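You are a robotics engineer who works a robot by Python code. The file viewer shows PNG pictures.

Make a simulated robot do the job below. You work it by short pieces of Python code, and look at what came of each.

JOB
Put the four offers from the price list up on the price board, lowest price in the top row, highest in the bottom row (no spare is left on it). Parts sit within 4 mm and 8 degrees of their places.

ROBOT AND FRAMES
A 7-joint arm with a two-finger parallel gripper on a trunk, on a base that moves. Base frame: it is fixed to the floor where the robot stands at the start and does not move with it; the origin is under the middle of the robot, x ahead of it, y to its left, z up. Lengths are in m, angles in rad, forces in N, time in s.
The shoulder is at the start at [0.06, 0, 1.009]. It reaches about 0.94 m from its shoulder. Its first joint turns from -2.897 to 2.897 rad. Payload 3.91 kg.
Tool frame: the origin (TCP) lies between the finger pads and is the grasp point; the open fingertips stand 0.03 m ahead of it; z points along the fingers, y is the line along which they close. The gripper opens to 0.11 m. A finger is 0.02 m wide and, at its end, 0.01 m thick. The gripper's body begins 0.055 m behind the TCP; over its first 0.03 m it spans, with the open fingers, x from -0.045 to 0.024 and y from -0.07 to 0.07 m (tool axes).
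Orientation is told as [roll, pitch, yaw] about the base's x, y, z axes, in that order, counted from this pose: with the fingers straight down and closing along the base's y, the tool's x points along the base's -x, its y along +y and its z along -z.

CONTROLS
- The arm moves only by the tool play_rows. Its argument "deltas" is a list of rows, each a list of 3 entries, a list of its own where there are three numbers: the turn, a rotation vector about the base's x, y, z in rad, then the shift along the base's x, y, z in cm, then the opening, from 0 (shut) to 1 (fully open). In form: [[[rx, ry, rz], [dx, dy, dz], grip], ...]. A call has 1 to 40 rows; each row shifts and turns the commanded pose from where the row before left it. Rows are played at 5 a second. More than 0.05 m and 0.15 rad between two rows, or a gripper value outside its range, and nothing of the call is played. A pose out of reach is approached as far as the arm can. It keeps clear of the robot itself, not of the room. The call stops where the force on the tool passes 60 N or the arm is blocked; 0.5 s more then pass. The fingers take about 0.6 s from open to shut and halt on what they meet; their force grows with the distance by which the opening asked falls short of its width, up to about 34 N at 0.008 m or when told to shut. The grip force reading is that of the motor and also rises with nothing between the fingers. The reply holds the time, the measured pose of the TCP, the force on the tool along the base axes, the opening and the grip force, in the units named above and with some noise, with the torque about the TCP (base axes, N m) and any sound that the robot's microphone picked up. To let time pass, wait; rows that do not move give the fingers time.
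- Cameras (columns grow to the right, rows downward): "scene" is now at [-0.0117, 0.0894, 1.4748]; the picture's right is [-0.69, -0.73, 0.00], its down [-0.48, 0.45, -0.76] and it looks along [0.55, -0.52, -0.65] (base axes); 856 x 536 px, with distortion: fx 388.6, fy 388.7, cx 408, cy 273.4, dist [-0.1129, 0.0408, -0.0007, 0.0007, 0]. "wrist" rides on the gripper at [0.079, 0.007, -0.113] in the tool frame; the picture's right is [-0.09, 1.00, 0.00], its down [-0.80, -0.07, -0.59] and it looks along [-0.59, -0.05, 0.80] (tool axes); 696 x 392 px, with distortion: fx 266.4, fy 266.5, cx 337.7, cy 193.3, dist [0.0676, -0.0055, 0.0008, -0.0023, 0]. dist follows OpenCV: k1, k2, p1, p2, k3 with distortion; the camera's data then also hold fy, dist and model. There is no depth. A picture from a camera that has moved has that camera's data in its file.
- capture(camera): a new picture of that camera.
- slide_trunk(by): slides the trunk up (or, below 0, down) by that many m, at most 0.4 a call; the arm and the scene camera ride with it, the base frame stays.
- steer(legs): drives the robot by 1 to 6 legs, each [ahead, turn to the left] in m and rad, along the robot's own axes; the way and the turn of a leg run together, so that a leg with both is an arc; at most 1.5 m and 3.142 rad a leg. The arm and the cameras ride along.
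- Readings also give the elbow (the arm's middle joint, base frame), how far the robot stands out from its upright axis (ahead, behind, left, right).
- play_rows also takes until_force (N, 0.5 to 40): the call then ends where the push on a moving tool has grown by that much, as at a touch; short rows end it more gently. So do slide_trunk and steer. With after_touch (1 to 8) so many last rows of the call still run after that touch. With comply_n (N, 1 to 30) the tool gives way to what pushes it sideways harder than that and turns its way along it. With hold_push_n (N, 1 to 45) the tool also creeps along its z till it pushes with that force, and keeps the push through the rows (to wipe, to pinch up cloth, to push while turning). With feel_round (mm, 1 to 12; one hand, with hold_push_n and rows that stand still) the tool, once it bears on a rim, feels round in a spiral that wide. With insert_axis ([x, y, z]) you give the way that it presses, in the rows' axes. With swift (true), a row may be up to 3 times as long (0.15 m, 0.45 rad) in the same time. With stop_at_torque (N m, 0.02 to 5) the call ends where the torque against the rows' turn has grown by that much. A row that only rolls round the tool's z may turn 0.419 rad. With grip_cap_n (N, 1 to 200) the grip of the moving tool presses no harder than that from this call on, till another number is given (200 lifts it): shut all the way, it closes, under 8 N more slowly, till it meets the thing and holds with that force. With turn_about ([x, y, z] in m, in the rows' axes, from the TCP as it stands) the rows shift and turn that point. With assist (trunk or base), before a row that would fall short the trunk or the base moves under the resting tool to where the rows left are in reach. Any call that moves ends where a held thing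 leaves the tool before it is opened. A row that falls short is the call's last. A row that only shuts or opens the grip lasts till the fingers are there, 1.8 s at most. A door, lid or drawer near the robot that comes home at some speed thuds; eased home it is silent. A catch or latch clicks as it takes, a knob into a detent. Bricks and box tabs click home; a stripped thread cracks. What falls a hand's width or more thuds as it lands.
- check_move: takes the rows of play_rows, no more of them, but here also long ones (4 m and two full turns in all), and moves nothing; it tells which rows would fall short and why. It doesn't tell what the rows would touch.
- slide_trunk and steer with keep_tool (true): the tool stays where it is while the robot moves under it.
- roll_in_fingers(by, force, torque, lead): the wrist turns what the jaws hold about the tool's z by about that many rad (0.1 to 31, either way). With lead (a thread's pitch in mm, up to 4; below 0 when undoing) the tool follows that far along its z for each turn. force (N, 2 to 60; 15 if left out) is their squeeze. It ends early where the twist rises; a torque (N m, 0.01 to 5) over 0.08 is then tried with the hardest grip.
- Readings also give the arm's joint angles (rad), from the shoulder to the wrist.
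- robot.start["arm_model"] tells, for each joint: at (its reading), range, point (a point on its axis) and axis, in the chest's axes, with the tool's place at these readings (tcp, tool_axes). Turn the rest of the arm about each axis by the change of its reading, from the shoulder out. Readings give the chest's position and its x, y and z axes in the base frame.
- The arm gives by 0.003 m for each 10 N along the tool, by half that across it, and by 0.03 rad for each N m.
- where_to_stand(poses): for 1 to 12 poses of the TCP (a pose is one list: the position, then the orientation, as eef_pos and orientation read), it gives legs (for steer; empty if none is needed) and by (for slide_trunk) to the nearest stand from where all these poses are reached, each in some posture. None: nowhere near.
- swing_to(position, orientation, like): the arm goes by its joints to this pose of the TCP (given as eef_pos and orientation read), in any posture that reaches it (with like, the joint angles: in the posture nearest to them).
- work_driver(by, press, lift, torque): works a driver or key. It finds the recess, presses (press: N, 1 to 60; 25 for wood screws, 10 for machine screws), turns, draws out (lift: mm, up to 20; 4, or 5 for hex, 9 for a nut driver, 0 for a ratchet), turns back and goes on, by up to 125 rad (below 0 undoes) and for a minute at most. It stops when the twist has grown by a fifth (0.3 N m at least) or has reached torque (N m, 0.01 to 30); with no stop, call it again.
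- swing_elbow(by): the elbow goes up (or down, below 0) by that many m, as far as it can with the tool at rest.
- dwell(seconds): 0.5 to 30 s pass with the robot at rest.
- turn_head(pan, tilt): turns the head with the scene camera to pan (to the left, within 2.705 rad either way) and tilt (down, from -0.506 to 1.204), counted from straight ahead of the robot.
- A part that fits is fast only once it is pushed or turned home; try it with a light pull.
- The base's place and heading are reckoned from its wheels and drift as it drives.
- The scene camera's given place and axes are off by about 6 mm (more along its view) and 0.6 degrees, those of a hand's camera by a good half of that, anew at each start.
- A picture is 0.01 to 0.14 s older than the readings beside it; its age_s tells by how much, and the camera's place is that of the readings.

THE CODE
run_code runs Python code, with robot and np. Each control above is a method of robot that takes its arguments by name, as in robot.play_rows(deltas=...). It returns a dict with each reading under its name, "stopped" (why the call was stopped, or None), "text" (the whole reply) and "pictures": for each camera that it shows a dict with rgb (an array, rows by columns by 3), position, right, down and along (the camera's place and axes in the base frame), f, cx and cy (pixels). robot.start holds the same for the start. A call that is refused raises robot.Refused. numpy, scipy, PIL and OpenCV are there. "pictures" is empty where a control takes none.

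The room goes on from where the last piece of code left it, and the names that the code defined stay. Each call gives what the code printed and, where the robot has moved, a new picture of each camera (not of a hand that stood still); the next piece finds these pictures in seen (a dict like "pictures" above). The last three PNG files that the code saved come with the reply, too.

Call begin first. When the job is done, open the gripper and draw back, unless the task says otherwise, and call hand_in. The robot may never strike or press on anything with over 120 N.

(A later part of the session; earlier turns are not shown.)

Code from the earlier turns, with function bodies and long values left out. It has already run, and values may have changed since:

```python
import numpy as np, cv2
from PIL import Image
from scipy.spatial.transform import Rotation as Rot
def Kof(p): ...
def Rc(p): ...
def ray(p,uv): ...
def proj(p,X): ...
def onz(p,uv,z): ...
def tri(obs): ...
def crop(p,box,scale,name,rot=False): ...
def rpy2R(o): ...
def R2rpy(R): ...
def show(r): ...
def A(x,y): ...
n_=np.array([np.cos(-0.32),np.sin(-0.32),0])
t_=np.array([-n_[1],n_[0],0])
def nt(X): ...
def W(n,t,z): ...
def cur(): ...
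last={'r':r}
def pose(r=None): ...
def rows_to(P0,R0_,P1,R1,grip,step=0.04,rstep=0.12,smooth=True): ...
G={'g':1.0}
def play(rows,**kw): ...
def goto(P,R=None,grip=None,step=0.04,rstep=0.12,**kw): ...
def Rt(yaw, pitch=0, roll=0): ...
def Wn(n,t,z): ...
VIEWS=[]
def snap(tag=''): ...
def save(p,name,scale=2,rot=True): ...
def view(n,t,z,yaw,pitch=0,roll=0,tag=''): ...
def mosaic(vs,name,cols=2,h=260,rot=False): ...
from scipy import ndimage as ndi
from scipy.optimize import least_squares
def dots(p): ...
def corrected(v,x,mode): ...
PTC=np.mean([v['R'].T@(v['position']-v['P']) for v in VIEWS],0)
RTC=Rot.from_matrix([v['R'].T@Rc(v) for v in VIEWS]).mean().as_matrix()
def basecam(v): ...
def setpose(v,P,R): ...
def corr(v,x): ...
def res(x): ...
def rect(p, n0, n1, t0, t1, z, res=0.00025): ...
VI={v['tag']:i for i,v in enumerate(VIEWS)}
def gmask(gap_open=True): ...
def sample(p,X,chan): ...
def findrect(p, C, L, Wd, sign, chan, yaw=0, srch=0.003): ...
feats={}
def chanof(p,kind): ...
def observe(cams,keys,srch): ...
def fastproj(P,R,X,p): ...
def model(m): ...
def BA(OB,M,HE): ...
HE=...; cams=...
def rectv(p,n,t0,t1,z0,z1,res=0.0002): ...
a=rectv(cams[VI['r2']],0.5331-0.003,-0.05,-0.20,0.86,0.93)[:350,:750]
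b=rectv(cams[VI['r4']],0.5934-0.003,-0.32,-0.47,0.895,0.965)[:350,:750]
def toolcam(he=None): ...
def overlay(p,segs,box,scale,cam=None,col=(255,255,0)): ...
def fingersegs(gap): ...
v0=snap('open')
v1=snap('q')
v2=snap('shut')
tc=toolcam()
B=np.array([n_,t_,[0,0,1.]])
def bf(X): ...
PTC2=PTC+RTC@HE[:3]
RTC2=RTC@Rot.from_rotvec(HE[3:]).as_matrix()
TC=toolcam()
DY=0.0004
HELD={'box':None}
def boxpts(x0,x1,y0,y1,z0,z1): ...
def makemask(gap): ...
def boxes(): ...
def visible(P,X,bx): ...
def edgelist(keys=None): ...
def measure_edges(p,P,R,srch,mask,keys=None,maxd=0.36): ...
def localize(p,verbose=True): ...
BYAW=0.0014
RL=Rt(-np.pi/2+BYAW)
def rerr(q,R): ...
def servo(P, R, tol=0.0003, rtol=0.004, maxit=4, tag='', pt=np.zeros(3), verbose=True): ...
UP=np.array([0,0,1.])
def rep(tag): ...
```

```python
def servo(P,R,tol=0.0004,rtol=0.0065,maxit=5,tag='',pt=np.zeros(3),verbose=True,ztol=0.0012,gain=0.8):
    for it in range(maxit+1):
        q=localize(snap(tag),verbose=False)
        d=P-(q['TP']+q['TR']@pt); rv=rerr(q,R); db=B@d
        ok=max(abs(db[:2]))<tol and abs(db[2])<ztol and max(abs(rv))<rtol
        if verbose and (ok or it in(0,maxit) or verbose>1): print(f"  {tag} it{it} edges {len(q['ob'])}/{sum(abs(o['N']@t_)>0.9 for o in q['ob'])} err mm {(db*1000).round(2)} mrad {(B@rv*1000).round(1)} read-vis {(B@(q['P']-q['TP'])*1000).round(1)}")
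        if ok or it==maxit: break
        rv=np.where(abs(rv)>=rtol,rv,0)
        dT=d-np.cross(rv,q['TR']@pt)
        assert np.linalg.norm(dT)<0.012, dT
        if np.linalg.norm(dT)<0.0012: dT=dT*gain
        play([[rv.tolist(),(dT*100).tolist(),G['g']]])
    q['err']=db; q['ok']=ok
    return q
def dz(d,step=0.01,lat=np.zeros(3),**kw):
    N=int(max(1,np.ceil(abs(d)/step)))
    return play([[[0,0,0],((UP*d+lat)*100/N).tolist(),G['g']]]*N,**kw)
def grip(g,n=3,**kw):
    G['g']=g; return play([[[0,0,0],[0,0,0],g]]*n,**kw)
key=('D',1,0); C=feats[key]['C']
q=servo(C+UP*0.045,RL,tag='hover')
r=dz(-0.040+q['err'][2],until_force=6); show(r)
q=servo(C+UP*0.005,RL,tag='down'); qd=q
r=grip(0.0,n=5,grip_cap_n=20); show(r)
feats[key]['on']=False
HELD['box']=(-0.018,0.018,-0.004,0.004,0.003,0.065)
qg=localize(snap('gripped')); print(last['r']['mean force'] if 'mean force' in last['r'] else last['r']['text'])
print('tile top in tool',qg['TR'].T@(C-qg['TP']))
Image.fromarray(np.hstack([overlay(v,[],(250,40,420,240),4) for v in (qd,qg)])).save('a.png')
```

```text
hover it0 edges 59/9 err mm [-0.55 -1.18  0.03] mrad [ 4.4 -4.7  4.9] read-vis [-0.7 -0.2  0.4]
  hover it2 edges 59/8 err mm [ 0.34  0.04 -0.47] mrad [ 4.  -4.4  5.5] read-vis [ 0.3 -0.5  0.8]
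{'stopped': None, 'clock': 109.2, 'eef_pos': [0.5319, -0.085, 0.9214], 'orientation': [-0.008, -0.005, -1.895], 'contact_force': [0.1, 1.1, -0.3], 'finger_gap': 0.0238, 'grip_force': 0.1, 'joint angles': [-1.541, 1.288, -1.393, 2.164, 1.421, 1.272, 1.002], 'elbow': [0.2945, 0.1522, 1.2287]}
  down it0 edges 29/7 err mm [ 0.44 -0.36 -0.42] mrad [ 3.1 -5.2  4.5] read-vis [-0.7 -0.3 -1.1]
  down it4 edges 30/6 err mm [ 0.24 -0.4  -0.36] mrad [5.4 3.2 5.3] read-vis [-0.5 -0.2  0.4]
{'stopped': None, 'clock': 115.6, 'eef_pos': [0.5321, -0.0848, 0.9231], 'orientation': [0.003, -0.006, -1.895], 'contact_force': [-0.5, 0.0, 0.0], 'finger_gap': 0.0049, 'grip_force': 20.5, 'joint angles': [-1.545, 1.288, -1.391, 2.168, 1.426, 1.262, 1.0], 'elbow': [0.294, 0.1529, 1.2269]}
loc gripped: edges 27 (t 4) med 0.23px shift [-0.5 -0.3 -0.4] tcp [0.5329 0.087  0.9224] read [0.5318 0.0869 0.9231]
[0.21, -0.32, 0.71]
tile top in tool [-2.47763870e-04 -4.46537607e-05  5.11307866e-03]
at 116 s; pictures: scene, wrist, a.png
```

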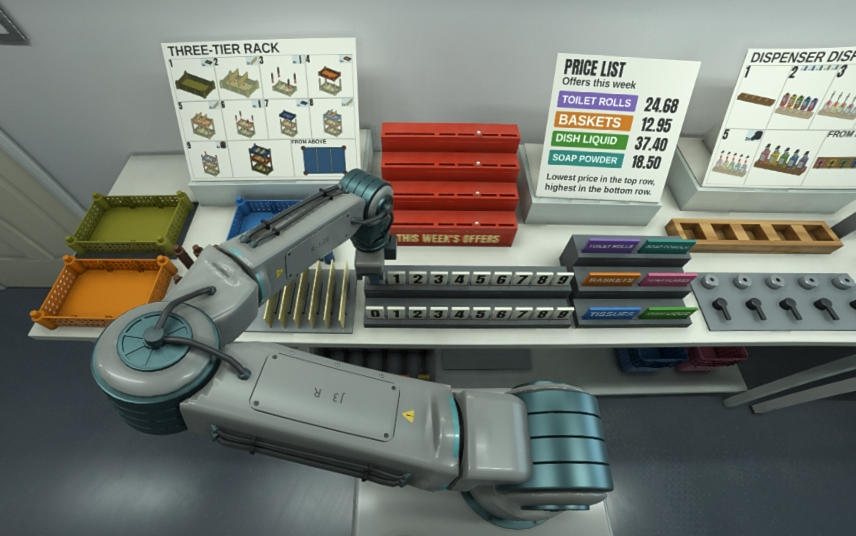

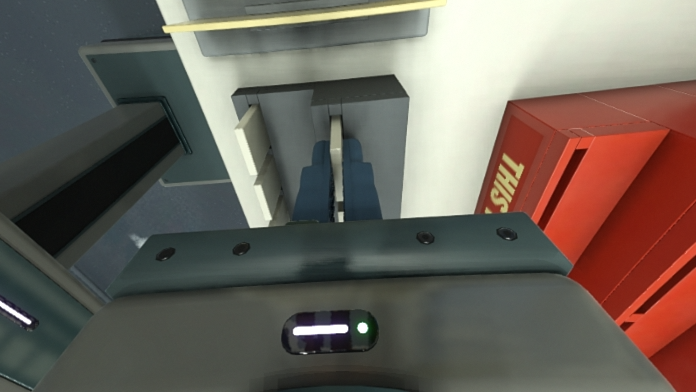

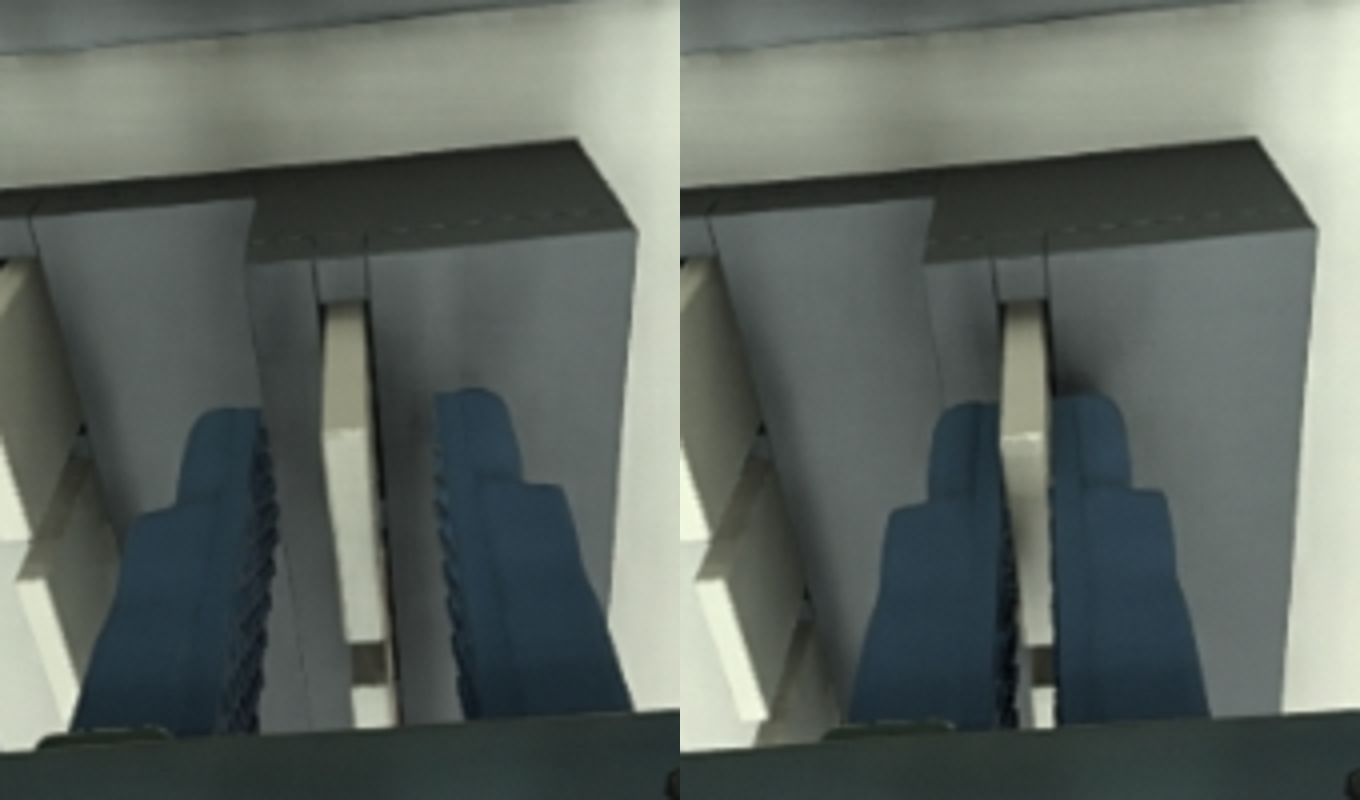

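```python
r=dz(0.03,until_force=8); show(r)
q1=localize(snap('lift'))
r=dz(0.05,step=0.025)
r=goto(Wn(0.60,0.0,1.06),RL)
q2=localize(snap('held'))
sc=robot.capture(camera='scene')['pictures']['scene']
Image.fromarray(np.hstack([overlay(v,[],(290,70,390,240),7) for v in (q1,q2)])).save('a.png')
u=proj(sc,q2['TP']); print(u)
crop(sc,(int(u[0])-40,int(u[1])-30,int(u[0])+40,int(u[1])+50),10,'b.png')
```

```text
{'stopped': None, 'clock': 117.7, 'eef_pos': [0.532, -0.0858, 0.9532], 'orientation': [0.003, -0.006, -1.895], 'contact_force': [-1.0, 0.0, 0.9], 'finger_gap': 0.0049, 'grip_force': 21.2, 'joint angles': [-1.562, 1.25, -1.457, 2.164, 1.358, 1.297, 1.021], 'elbow': [0.2875, 0.1524, 1.2418]}
loc lift: edges 42 (t 4) med 0.19px shift [ 0.1  0.1 -0. ] tcp [0.5328 0.0869 0.9523] read [0.532  0.086  0.9528]
loc held: edges 166 (t 32) med 0.14px shift [ 0.3 -0.7  0.1] tcp [ 5.9900e-01 -4.0000e-04  1.0587e+00] read [ 5.982e-01 -9.000e-04  1.058e+00]
[421.31671062 202.10907052]
at 121 s; pictures: scene, wrist, a.png, b.png
```

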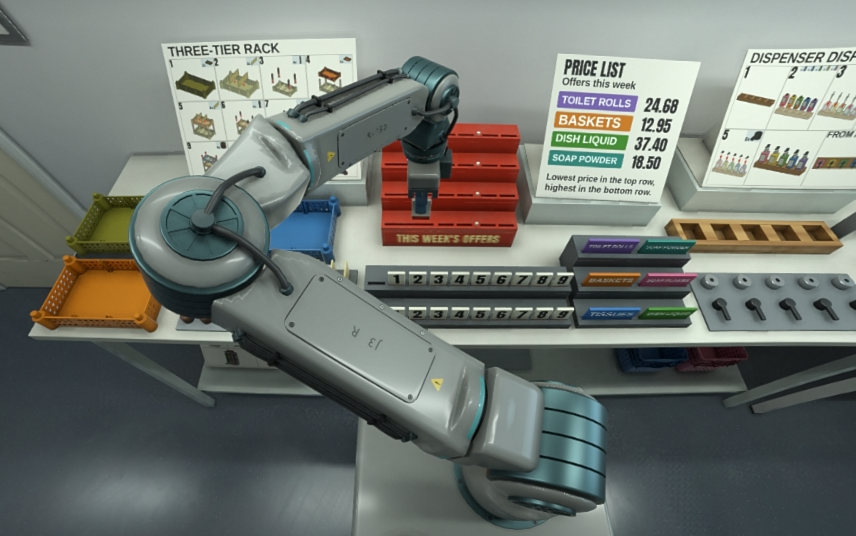

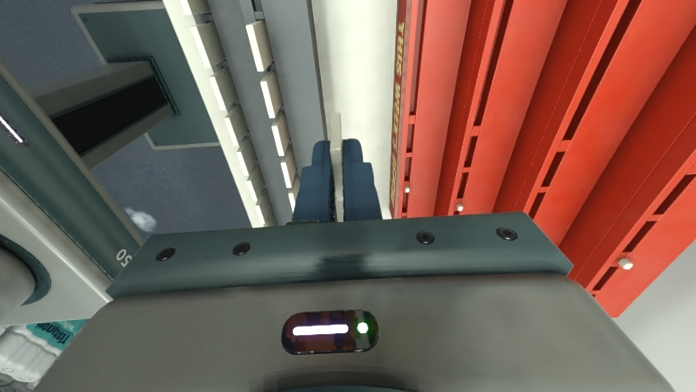

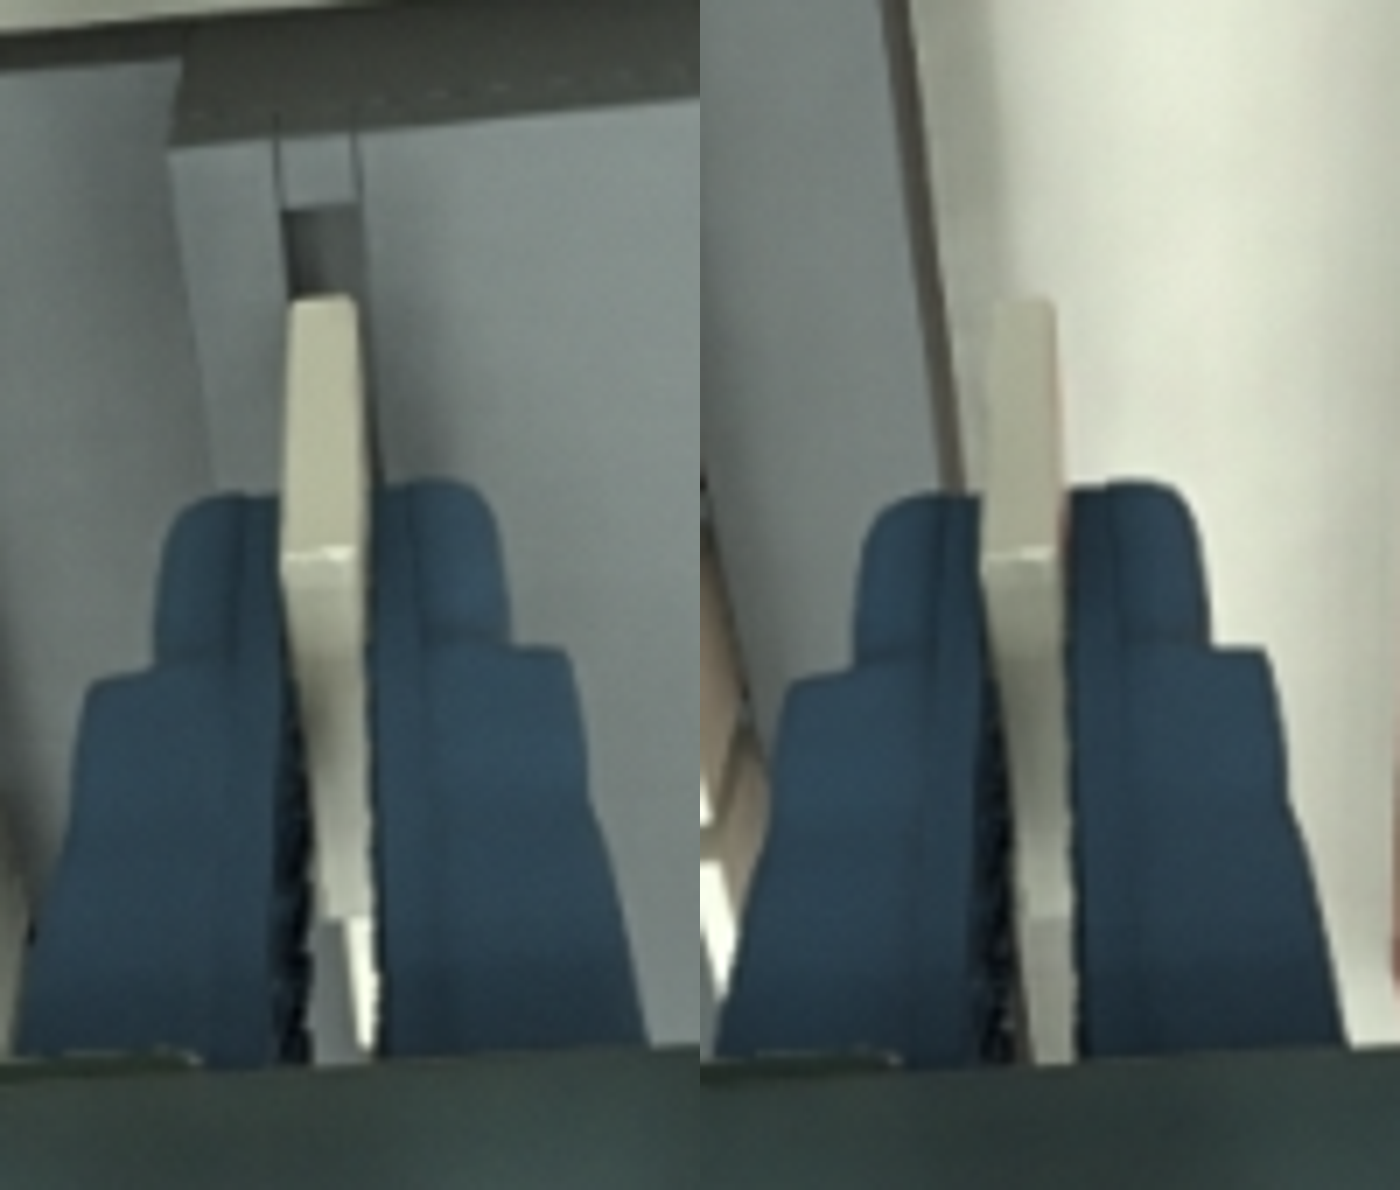

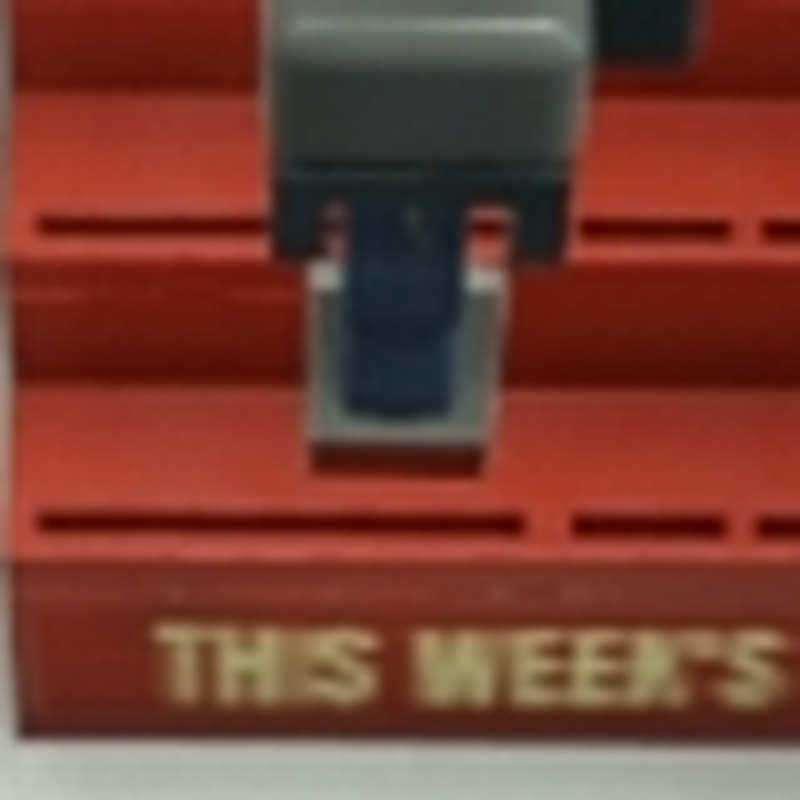

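```python
def onplane(p,uv,ax,val):
    d=ray(p,uv); o=np.array(p['position']); return o+d*(val-o[ax])/d[ax]
for nm,uv in [('top near',(335.1,148.4)),('bot near',(335.5,111.9)),('top far',(339.1,200.5))]:
    print(nm,(onplane(TC,uv,1,DY)*1000).round(2),(onplane(TC,uv,2,0.005)*1000).round(2),(onplane(TC,uv,0,0.0165)*1000).round(2))
def tilesegs(L,z0,z1,x0=0,y0=DY,W=0.0055):
    c=lambda x,y,z:np.array([x0+x*L/2,y0+y*W/2,z])
    s=[]
    for y in (1,-1): s+=[(c(1,y,z0),c(1,y,z1)),(c(1,y,z0),c(-1,y,z0))]
    s+=[(c(1,1,z0),c(1,-1,z0)),(c(1,1,z1),c(1,-1,z1)),(c(-1,1,z0),c(-1,-1,z0))]
    return s
Image.fromarray(overlay(q1,tilesegs(0.033,0.005,0.059),(305,95,370,215),10,TC)).save('a.png')
```

```text
top near [17.66  0.4   2.2 ] [16.24  0.26  5.  ] [16.5   0.28  4.49]
bot near [17.93  0.4  52.03] [34.65  2.08  5.  ] [16.5   0.26 56.06]
top far [-6.45  0.4  -8.66] [-17.13  -0.36   5.  ] [ 16.5    2.04 -37.99]
at 121 s; pictures: a.png
```

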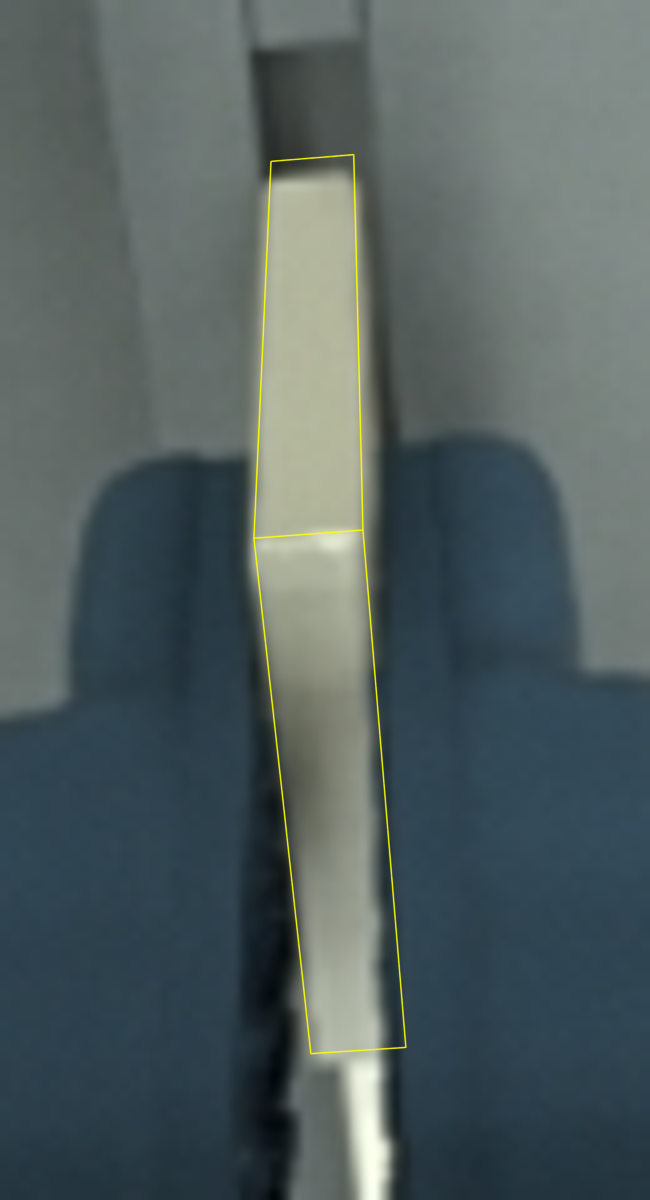

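```python
DY=0.0003
HELD['box']=(-0.018,0.018,-0.0035,0.004,0.003,0.059)
pt=np.array([-0.0003,0,0.057]); S=feats[('S',0,4)]['C']
goto(S+UP*(0.057+0.08),RL)
goto(S+UP*(0.057+0.02),RL,step=0.02)
q=servo(S+UP*0.02,RL,pt=pt,tag='h20',tol=0.001,maxit=2)
r=dz(-0.016+q['err'][2],until_force=4)
q=servo(S+UP*0.004,RL,pt=pt,tag='h4',tol=0.00035,verbose=2)
def slotsegs(key):
    f=feats[key]; c=lambda a,b:f['C']+a*n_*f['W']/2+b*t_*f['L']/2
    return [(c(1,1),c(1,-1)),(c(1,-1),c(-1,-1)),(c(-1,-1),c(-1,1)),(c(-1,1),c(1,1))]
Image.fromarray(overlay(q,sum([slotsegs(('S',k,j)) for k in range(4) for j in range(5) if j>1],[]),(260,0,500,230),5)).save('a.png')
```

```text
h20 it0 edges 96/24 err mm [-1.96  0.94 -2.34] mrad [ 0.9 -0.2 -6. ] read-vis [-0.8 -0.3  0.4]
  h20 it1 edges 94/24 err mm [ 0.07 -0.47  0.06] mrad [ 0.8 -0.4 -5.7] read-vis [ 0.  -0.9  0.7]
  h4 it0 edges 83/21 err mm [0.51 0.39 0.03] mrad [ 0.7 -0.5 -5.8] read-vis [ 0.4 -0.7  1. ]
  h4 it1 edges 82/21 err mm [-0.56  0.26  0.17] mrad [ 0.9 -0.6 -5.9] read-vis [-0.2 -0.4  1.2]
  h4 it2 edges 82/21 err mm [ 0.3  -0.85  0.28] mrad [ 1.1 -0.5 -5.9] read-vis [ 0.8  0.9 -0.7]
  h4 it3 edges 82/21 err mm [ 0.33 -0.85  0.3 ] mrad [ 1.1 -0.6 -5.9] read-vis [ 0.7  0.9 -0.7]
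  h4 it4 edges 83/21 err mm [ 0.25 -0.02  0.43] mrad [ 1.1 -0.5 -5.8] read-vis [ 1.  -0.3  0.1]
at 131 s; pictures: scene, wrist, a.png
```

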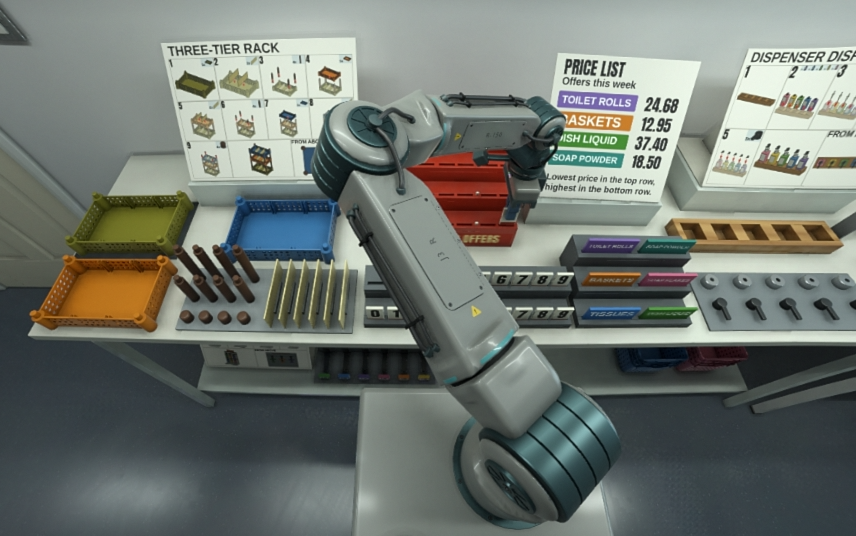

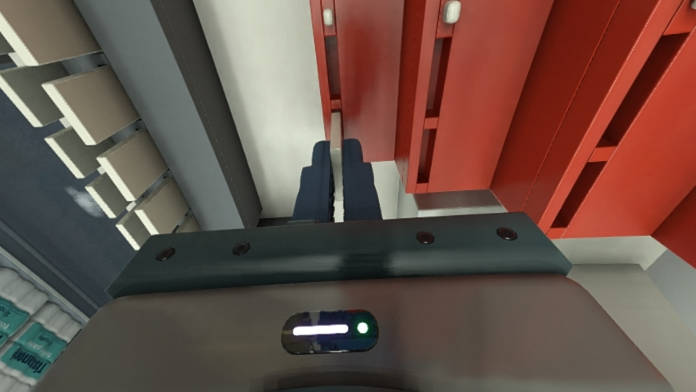

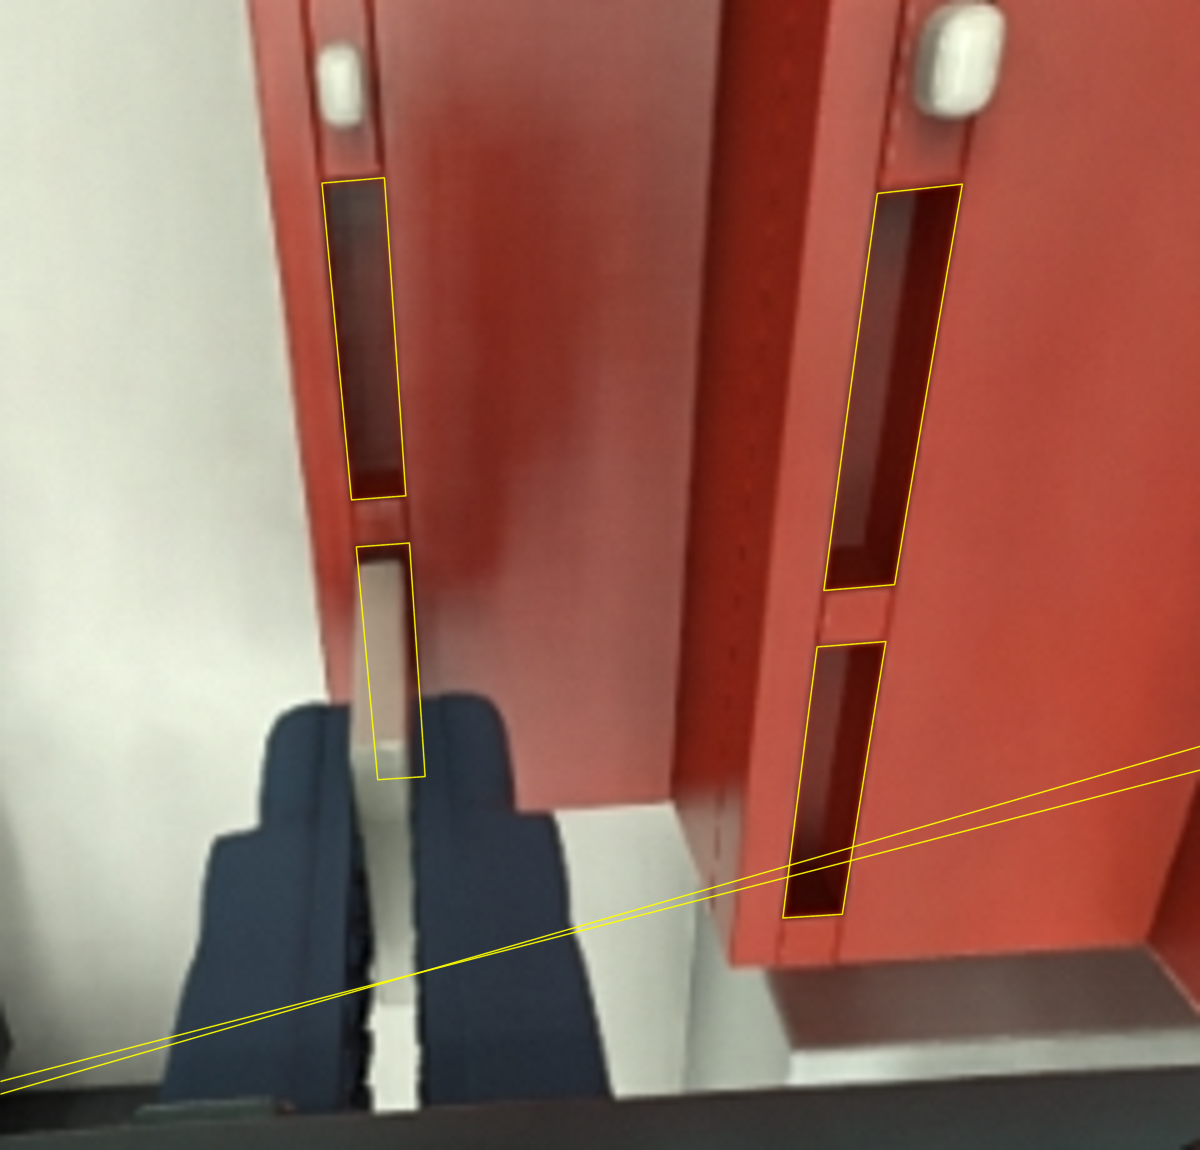

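```python
r=dz(-0.016,step=0.0015,until_force=4); show(r)
q=localize(snap('in')); print('bottom rel. slot mm',(B@(q['TP']+q['TR']@pt-S)*1000).round(2),last['r']['mean force'],last['r']['wrist_torque'])
Image.fromarray(overlay(q,slotsegs(('S',0,4)),(280,60,400,230),6)).save('a.png')
```

```text
{'stopped': None, 'clock': 133.3, 'eef_pos': [0.5813, -0.3981, 0.9368], 'orientation': [-0.002, -0.002, -1.884], 'contact_force': [0.9, 2.5, 2.8], 'finger_gap': 0.0049, 'grip_force': 20.4, 'joint angles': [-0.698, 1.225, -1.307, 1.854, 1.293, 1.234, 0.504], 'elbow': [0.4841, -0.0773, 1.2441]}
loc in: edges 68 (t 18) med 0.13px shift [-0.6 -1.3 -0.4] tcp [ 0.6773 -0.196   0.9354] read [ 0.6771 -0.1951  0.9368]
bottom rel. slot mm [ -0.44  -0.12 -11.91] [1.3, 2.2, 2.37] [0.07, 0.02, 0.0]
at 134 s; pictures: scene, wrist, a.png
```

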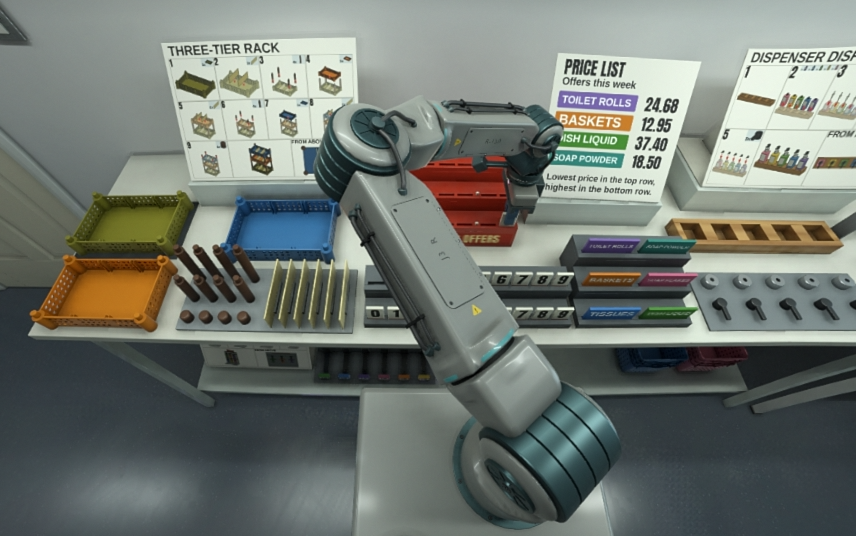

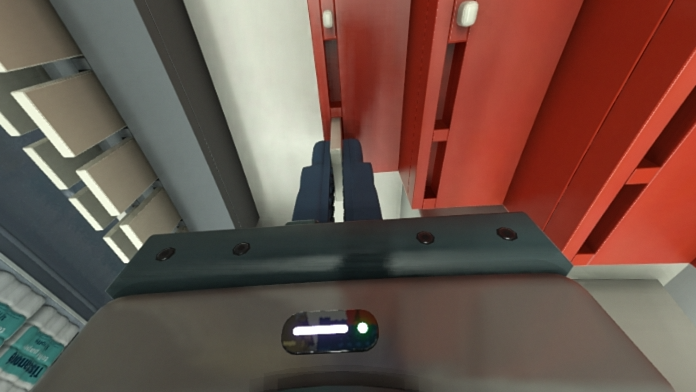

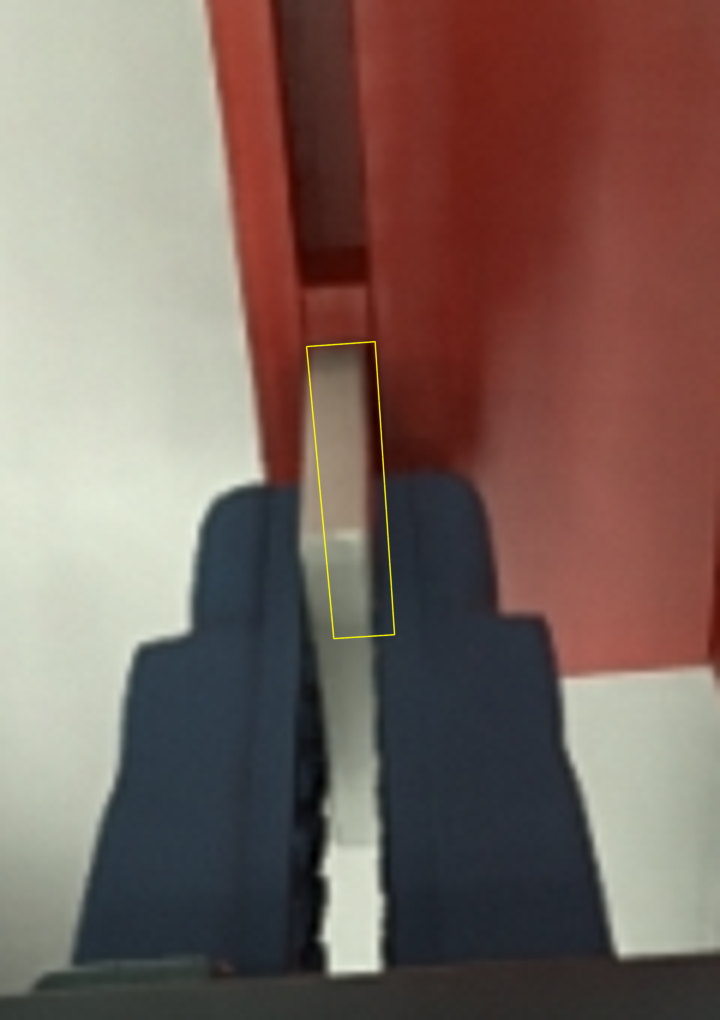

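```python
r=dz(-0.003,step=0.001,until_force=4); show(r)
q=localize(snap('in')); print('bottom rel. slot mm',(B@(q['TP']+q['TR']@pt-S)*1000).round(2),last['r']['mean force'],last['r']['wrist_torque'])
r=grip(0.2,n=3); HELD['box']=None; show(r)
qo=localize(snap('opened'))
r=dz(0.045,step=0.015); qa=localize(snap('above'))
Image.fromarray(np.hstack([overlay(v,slotsegs(('S',0,4)),(280,40,400,230),5) for v in (qo,qa)])).save('a.png')
for v in (qo,qa):
    v['mask']=makemask(v['gap'])
    o=findrect(v,S+UP*0.040,0.0337,0.0059,1,chanof(v,'D'))
    print(o and ((B@(o[0]-S)*1000).round(2),o[1]))
```

```text
STOPPED: stopped in row 3: the force on the tool changed by as much as was asked; the commanded pose now lies on the row's line, as far along as the tool got
{'stopped': "stopped in row 3: the force on the tool changed by as much as was asked; the commanded pose now lies on the row's line, as far along as the tool got", 'clock': 134.9, 'eef_pos': [0.5813, -0.398, 0.9368], 'orientation': [-0.002, -0.002, -1.884], 'contact_force': [-0.5, 0.6, 0.4], 'finger_gap': 0.0049, 'grip_force': 21.1, 'joint angles': [-0.698, 1.223, -1.306, 1.855, 1.292, 1.23, 0.506], 'elbow': [0.4836, -0.0769, 1.2474]}
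loc in: edges 68 (t 18) med 0.12px shift [-0.6 -1.3 -0.4] tcp [ 0.6773 -0.1959  0.9354] read [ 0.677  -0.1949  0.9368]
bottom rel. slot mm [ -0.46  -0.13 -11.92] [0.3, -0.07, 0.88] [0.0, 0.0, 0.03]
{'stopped': None, 'clock': 136.4, 'eef_pos': [0.5803, -0.3997, 0.9358], 'orientation': [-0.002, 0.007, -1.884], 'contact_force': [0.1, -0.4, -0.3], 'finger_gap': 0.0218, 'grip_force': 0.1, 'joint angles': [-0.691, 1.22, -1.302, 1.854, 1.293, 1.234, 0.501], 'elbow': [0.4818, -0.0821, 1.25]}
loc opened: edges 73 (t 20) med 0.15px shift [ 0.2 -0.   0. ] tcp [ 0.6773 -0.1967  0.9353] read [ 0.6767 -0.1968  0.9358]
loc above: edges 107 (t 26) med 0.13px shift [-0.1 -0.3 -0.5] tcp [ 0.6756 -0.195   0.979 ] read [ 0.6751 -0.1952  0.9802]
None
None
at 139 s; pictures: scene, wrist, a.png
```

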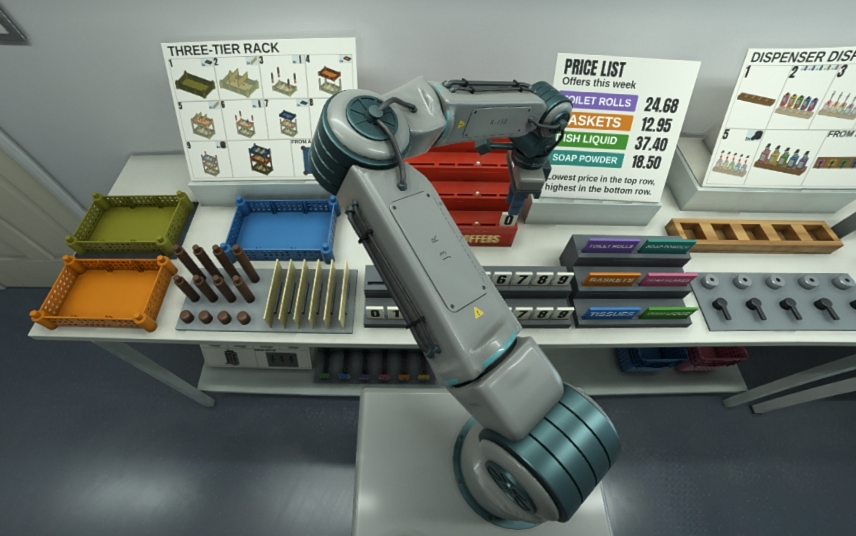

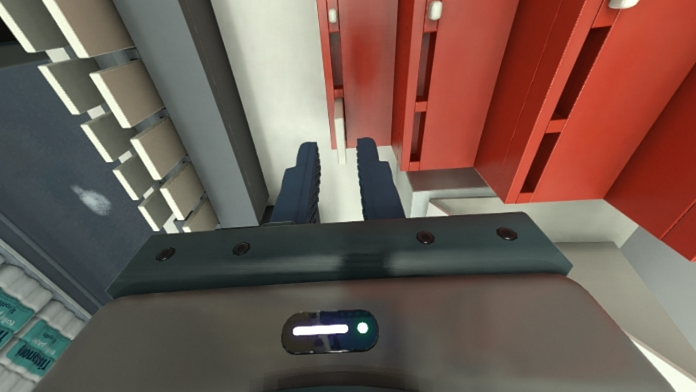

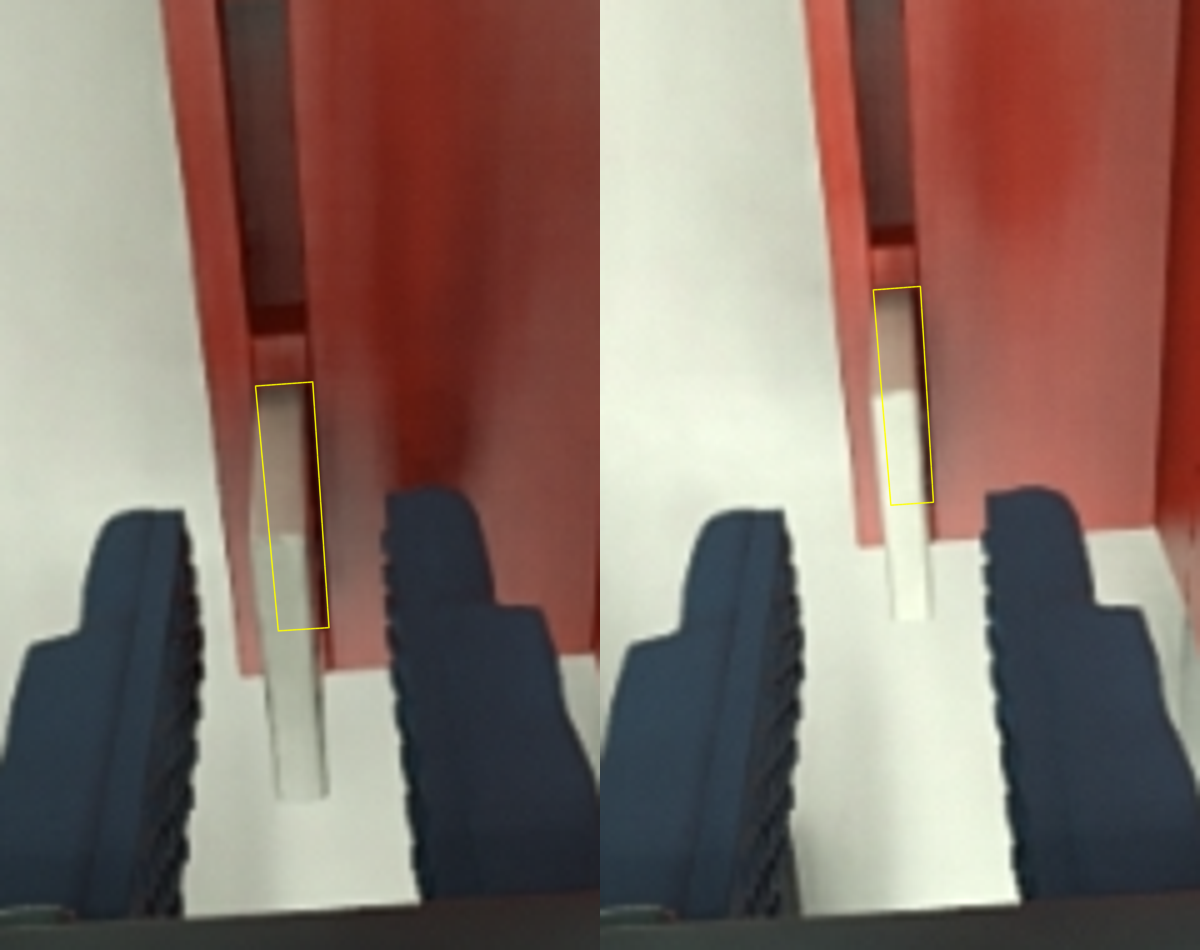

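```python
np.set_printoptions(suppress=True,linewidth=160)
def register(skey,L):
    feats[skey]['on']=False
    feats[('P',)+skey[1:]]=dict(C=feats[skey]['C']+UP*0.040,L=L,W=0.0059,sign=1,on=True,skip=True,sig=1,kind='D',yaw=BYAW)
register(('S',0,4),0.0337)
HT=0.052; GO=0.21
def zsafe_board(n): return 0.8904+0.042*np.clip(np.ceil((n-0.6776-0.015)/0.05),0,3)
def transit(P,R,zmin):
    P0,_=pose()
    if P0[2]<zmin-0.003: goto([P0[0],P0[1],zmin],pose()[1] if False else None,step=0.03)
    z=max(zmin,P[2]); 
    r=goto([P[0],P[1],z],R,step=0.045,rstep=0.14); assert not r['stopped']
    if z>P[2]+0.001: r=goto(P,R,step=0.025); assert not r['stopped']
def goto(P,R=None,grip=None,step=0.04,rstep=0.12,**kw):
    P0,Rn=pose()
    if R is None or Rot.from_matrix(R@Rn.T).magnitude()<0.012: R=Rn
    if grip is not None: G['g']=grip
    rows=rows_to(P0,Rn,np.array(P,float),R,G['g'],step,rstep)
    while rows:
        r=play(rows[:40],**kw); rows=rows[40:]
        if r['stopped']: break
    return r
def play(rows,quiet=False,**kw):
    r=robot.play_rows(deltas=rows,**kw); last['r']=r
    if r['stopped'] and not quiet: print('STOPPED:',r['stopped'][:70])
    for l in r['text'].split('\n'):
        if any(s in l.lower() for s in ['reach','sound','heard','short','click','thud','left the','slip','micro']): print('!!',l)
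    return r
ST={}
def pick(key,R,zmin):
    f=feats[key]; C=f['C']; G['g']=GO
    transit(C+UP*0.045,R,zmin)
    q=servo(C+UP*0.045,R,tag='hover',tol=0.001,maxit=3)
    assert max(abs(q['err']))<0.002
    r=dz(-0.040+q['err'][2],until_force=6); assert not r['stopped']
    q=servo(C+UP*0.005,R,tag='down',tol=0.0005,maxit=5); assert max(abs(q['err']))<0.0015
    r=grip(0.0,n=5,grip_cap_n=20)
    assert 0.003<r['finger_gap']<0.0075, r['finger_gap']
    f['on']=False
    HELD['box']=(-f['L']/2-0.001,f['L']/2+0.001,-0.0035,0.004,0.003,0.059)
    pt=q['TR'].T@(C-UP*HT-q['TP']); pt[1]=0
    qg=localize(snap('gripped'),verbose=False); F=last['r']['mean force']
    r=dz(0.024,until_force=8); assert not r['stopped']
    ql=localize(snap('lift'),verbose=False)
    print(f"  picked {key} gap {r['finger_gap']} F {F} pt {(pt*1000).round(2)} (gripped view {(qg['TR'].T@(C-UP*HT-qg['TP'])*1000).round(2)})")
    ST.update(pt=pt,key=key,R=R,L=f['L'],down=q,lift=ql)
    return ql
def hover(skey,zmin):
    S=feats[skey]['C']; pt=ST['pt']; R=ST['R']
    transit(S+UP*0.02-R@pt,R,zmin)
    q=servo(S+UP*0.02,R,pt=pt,tag='h20',tol=0.001,maxit=2); assert max(abs(q['err']))<0.003
    r=dz(-0.016+q['err'][2],until_force=4); assert not r['stopped']
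    q=servo(S+UP*0.004,R,pt=pt,tag='h4',tol=0.00035,maxit=8); ST['h4']=q; ST['skey']=skey
    return q
def depth(tag='in'):
    q=localize(snap(tag),verbose=False); d=B@(q['TP']+q['TR']@ST['pt']-feats[ST['skey']]['C']); ST['in']=q
    print(f"  bottom rel. slot mm {(d*1000).round(2)} F {last['r']['mean force']}"); return d
def insert():
    q=ST['h4']; h=0.004-q['err'][2]
    r=dz(-(h+0.0135),step=0.0015,until_force=4,quiet=True); d=depth()
    if -0.0112<d[2]<-0.004:
        r=dz(-(0.0135+d[2]),step=0.001,until_force=5,quiet=True); d=depth()
    return d[2]<-0.011
def release():
    r=grip(GO,n=3); HELD['box']=None; register(ST['skey'],ST['L'])
    r=dz(0.045,step=0.015,until_force=6); assert not r['stopped']
    ST['after']=localize(snap('after'),verbose=False)
def strip(vs,name='a.png'):
    Image.fromarray(np.hstack([overlay(v,[],(295,60,385,230),4) for v in vs])).save(name)
pick(('D',1,4),RL,1.0)
hover(('S',0,3),1.0)
ok=insert(); print(ok)
if ok: release()
strip([ST['lift'],ST['h4'],ST['in']]+([ST['after']] if ok else []))
c=cams[VI['b6']]; print('wall',[bf(onz(c,uv,0.824)) for uv in [(547,5),(520,90),(497,160)]])
```

```text
hover it0 edges 80/21 err mm [ 1.06 -2.58  0.02] mrad [ 1.6 -1.4 -4.3] read-vis [ 0.5 -0.5  0.5]
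  hover it1 edges 83/21 err mm [ 0.05  0.22 -0.83] mrad [ 1.7 -0.8 -4.6] read-vis [0.  0.5 0. ]
  down it0 edges 58/19 err mm [ 0.92  1.35 -0.05] mrad [ 1.7 -0.9 -4.5] read-vis [-0.4  0.4  0.8]
  down it1 edges 58/19 err mm [-0.24 -0.1   0.03] mrad [ 1.3 -1.5 -5. ] read-vis [-0.7  0.9  0.1]
  picked ('D', 1, 4) gap 0.0051 F [0.35, 0.19, -0.04] pt [-0.03  0.   56.97] (gripped view [-0.12 -0.27 56.84])
  h20 it0 edges 86/19 err mm [0.29 1.1  0.08] mrad [-3.  -0.3 -5.7] read-vis [-1.  -0.5 -1. ]
  h20 it1 edges 87/19 err mm [ 0.19 -0.02  0.25] mrad [-3.2 -0.5 -5.6] read-vis [ 0.1 -0.6  0.2]
  h4 it0 edges 77/17 err mm [-0.14 -0.36 -0.36] mrad [-3.7 -0.7 -5.8] read-vis [-1.5 -0.9 -0.4]
  h4 it8 edges 75/16 err mm [0.52 0.9  0.2 ] mrad [-3.8 -0.8 -5.7] read-vis [ 0.4 -0.3  1.1]
  bottom rel. slot mm [ 0.47  0.15 -1.45] F [-0.12, 0.52, -0.15]
False
wall [array([0.9995, 0.0146, 0.824 ]), array([ 1.0015, -0.0884,  0.824 ]), array([ 1.0007, -0.2095,  0.824 ])]
at 168 s; pictures: scene, wrist, a.png
```

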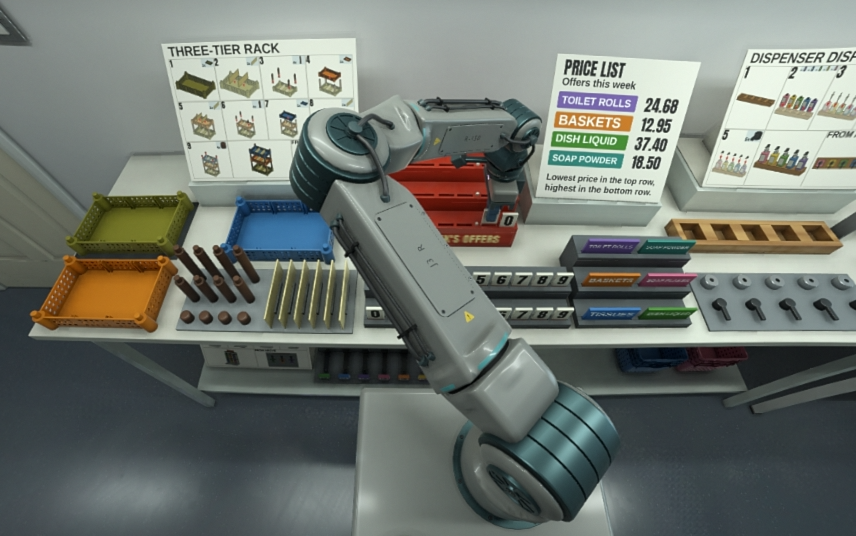

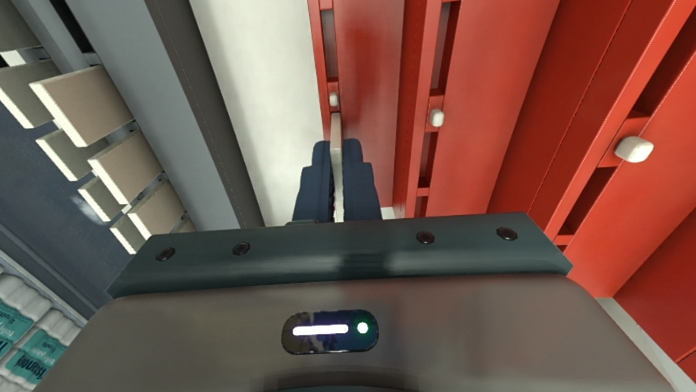

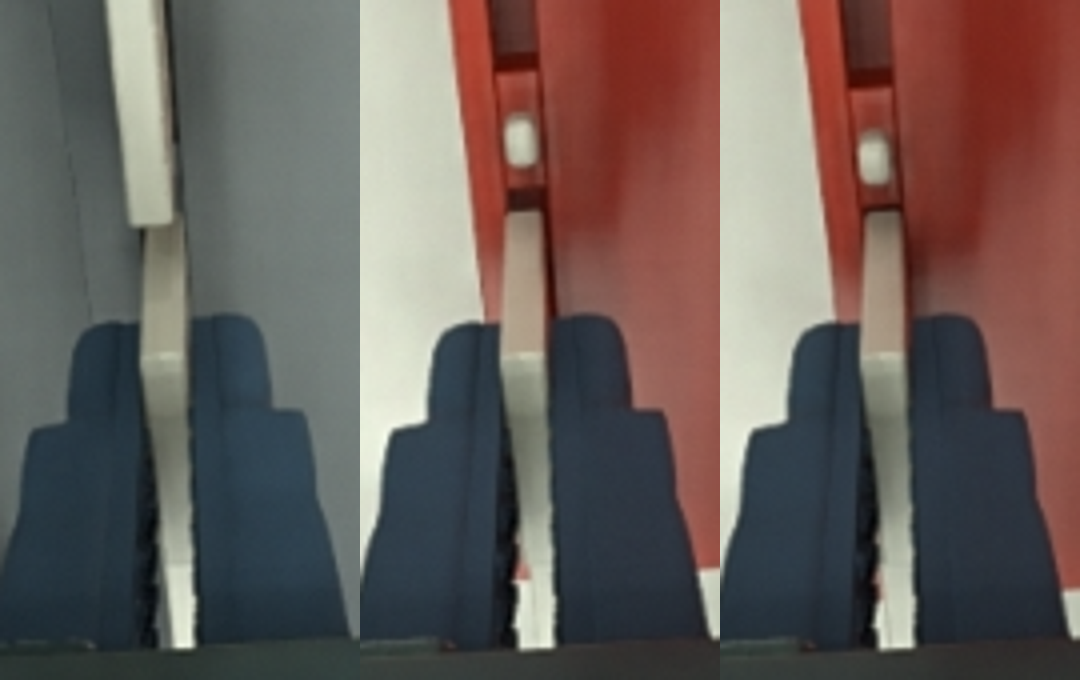

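```python
def insert(tries=5):
    d=depth('pre')
    for a in range(tries):
        r=dz(-(0.0135+d[2]),step=0.0015,until_force=4,quiet=True); d=depth()
        if d[2]<-0.011: return True
        if d[2]<-0.003:
            r=dz(-(0.0135+d[2]),step=0.001,until_force=6,quiet=True); d=depth()
            if d[2]<-0.011: return True
            return False
        if max(abs(d[:2]))<0.0005 and a%2==0: continue
        dz(0.003-d[2])
        q=servo(feats[ST['skey']]['C']+UP*0.003,ST['R'],pt=ST['pt'],tag='re',tol=0.0004,maxit=6); d=-q['err']+np.array([0,0,0.003])
    return False
ok=insert(); print(ok)
if ok: release()
strip([ST['lift'],ST['h4'],ST['in']]+([ST['after']] if ok else []))
```

```text
bottom rel. slot mm [ 0.53 -0.1  -1.15] F [0.49, 0.92, 0.2]
  bottom rel. slot mm [  0.36   0.39 -12.16] F [0.04, -0.06, 1.12]
True
at 175 s; pictures: scene, wrist, a.png
```

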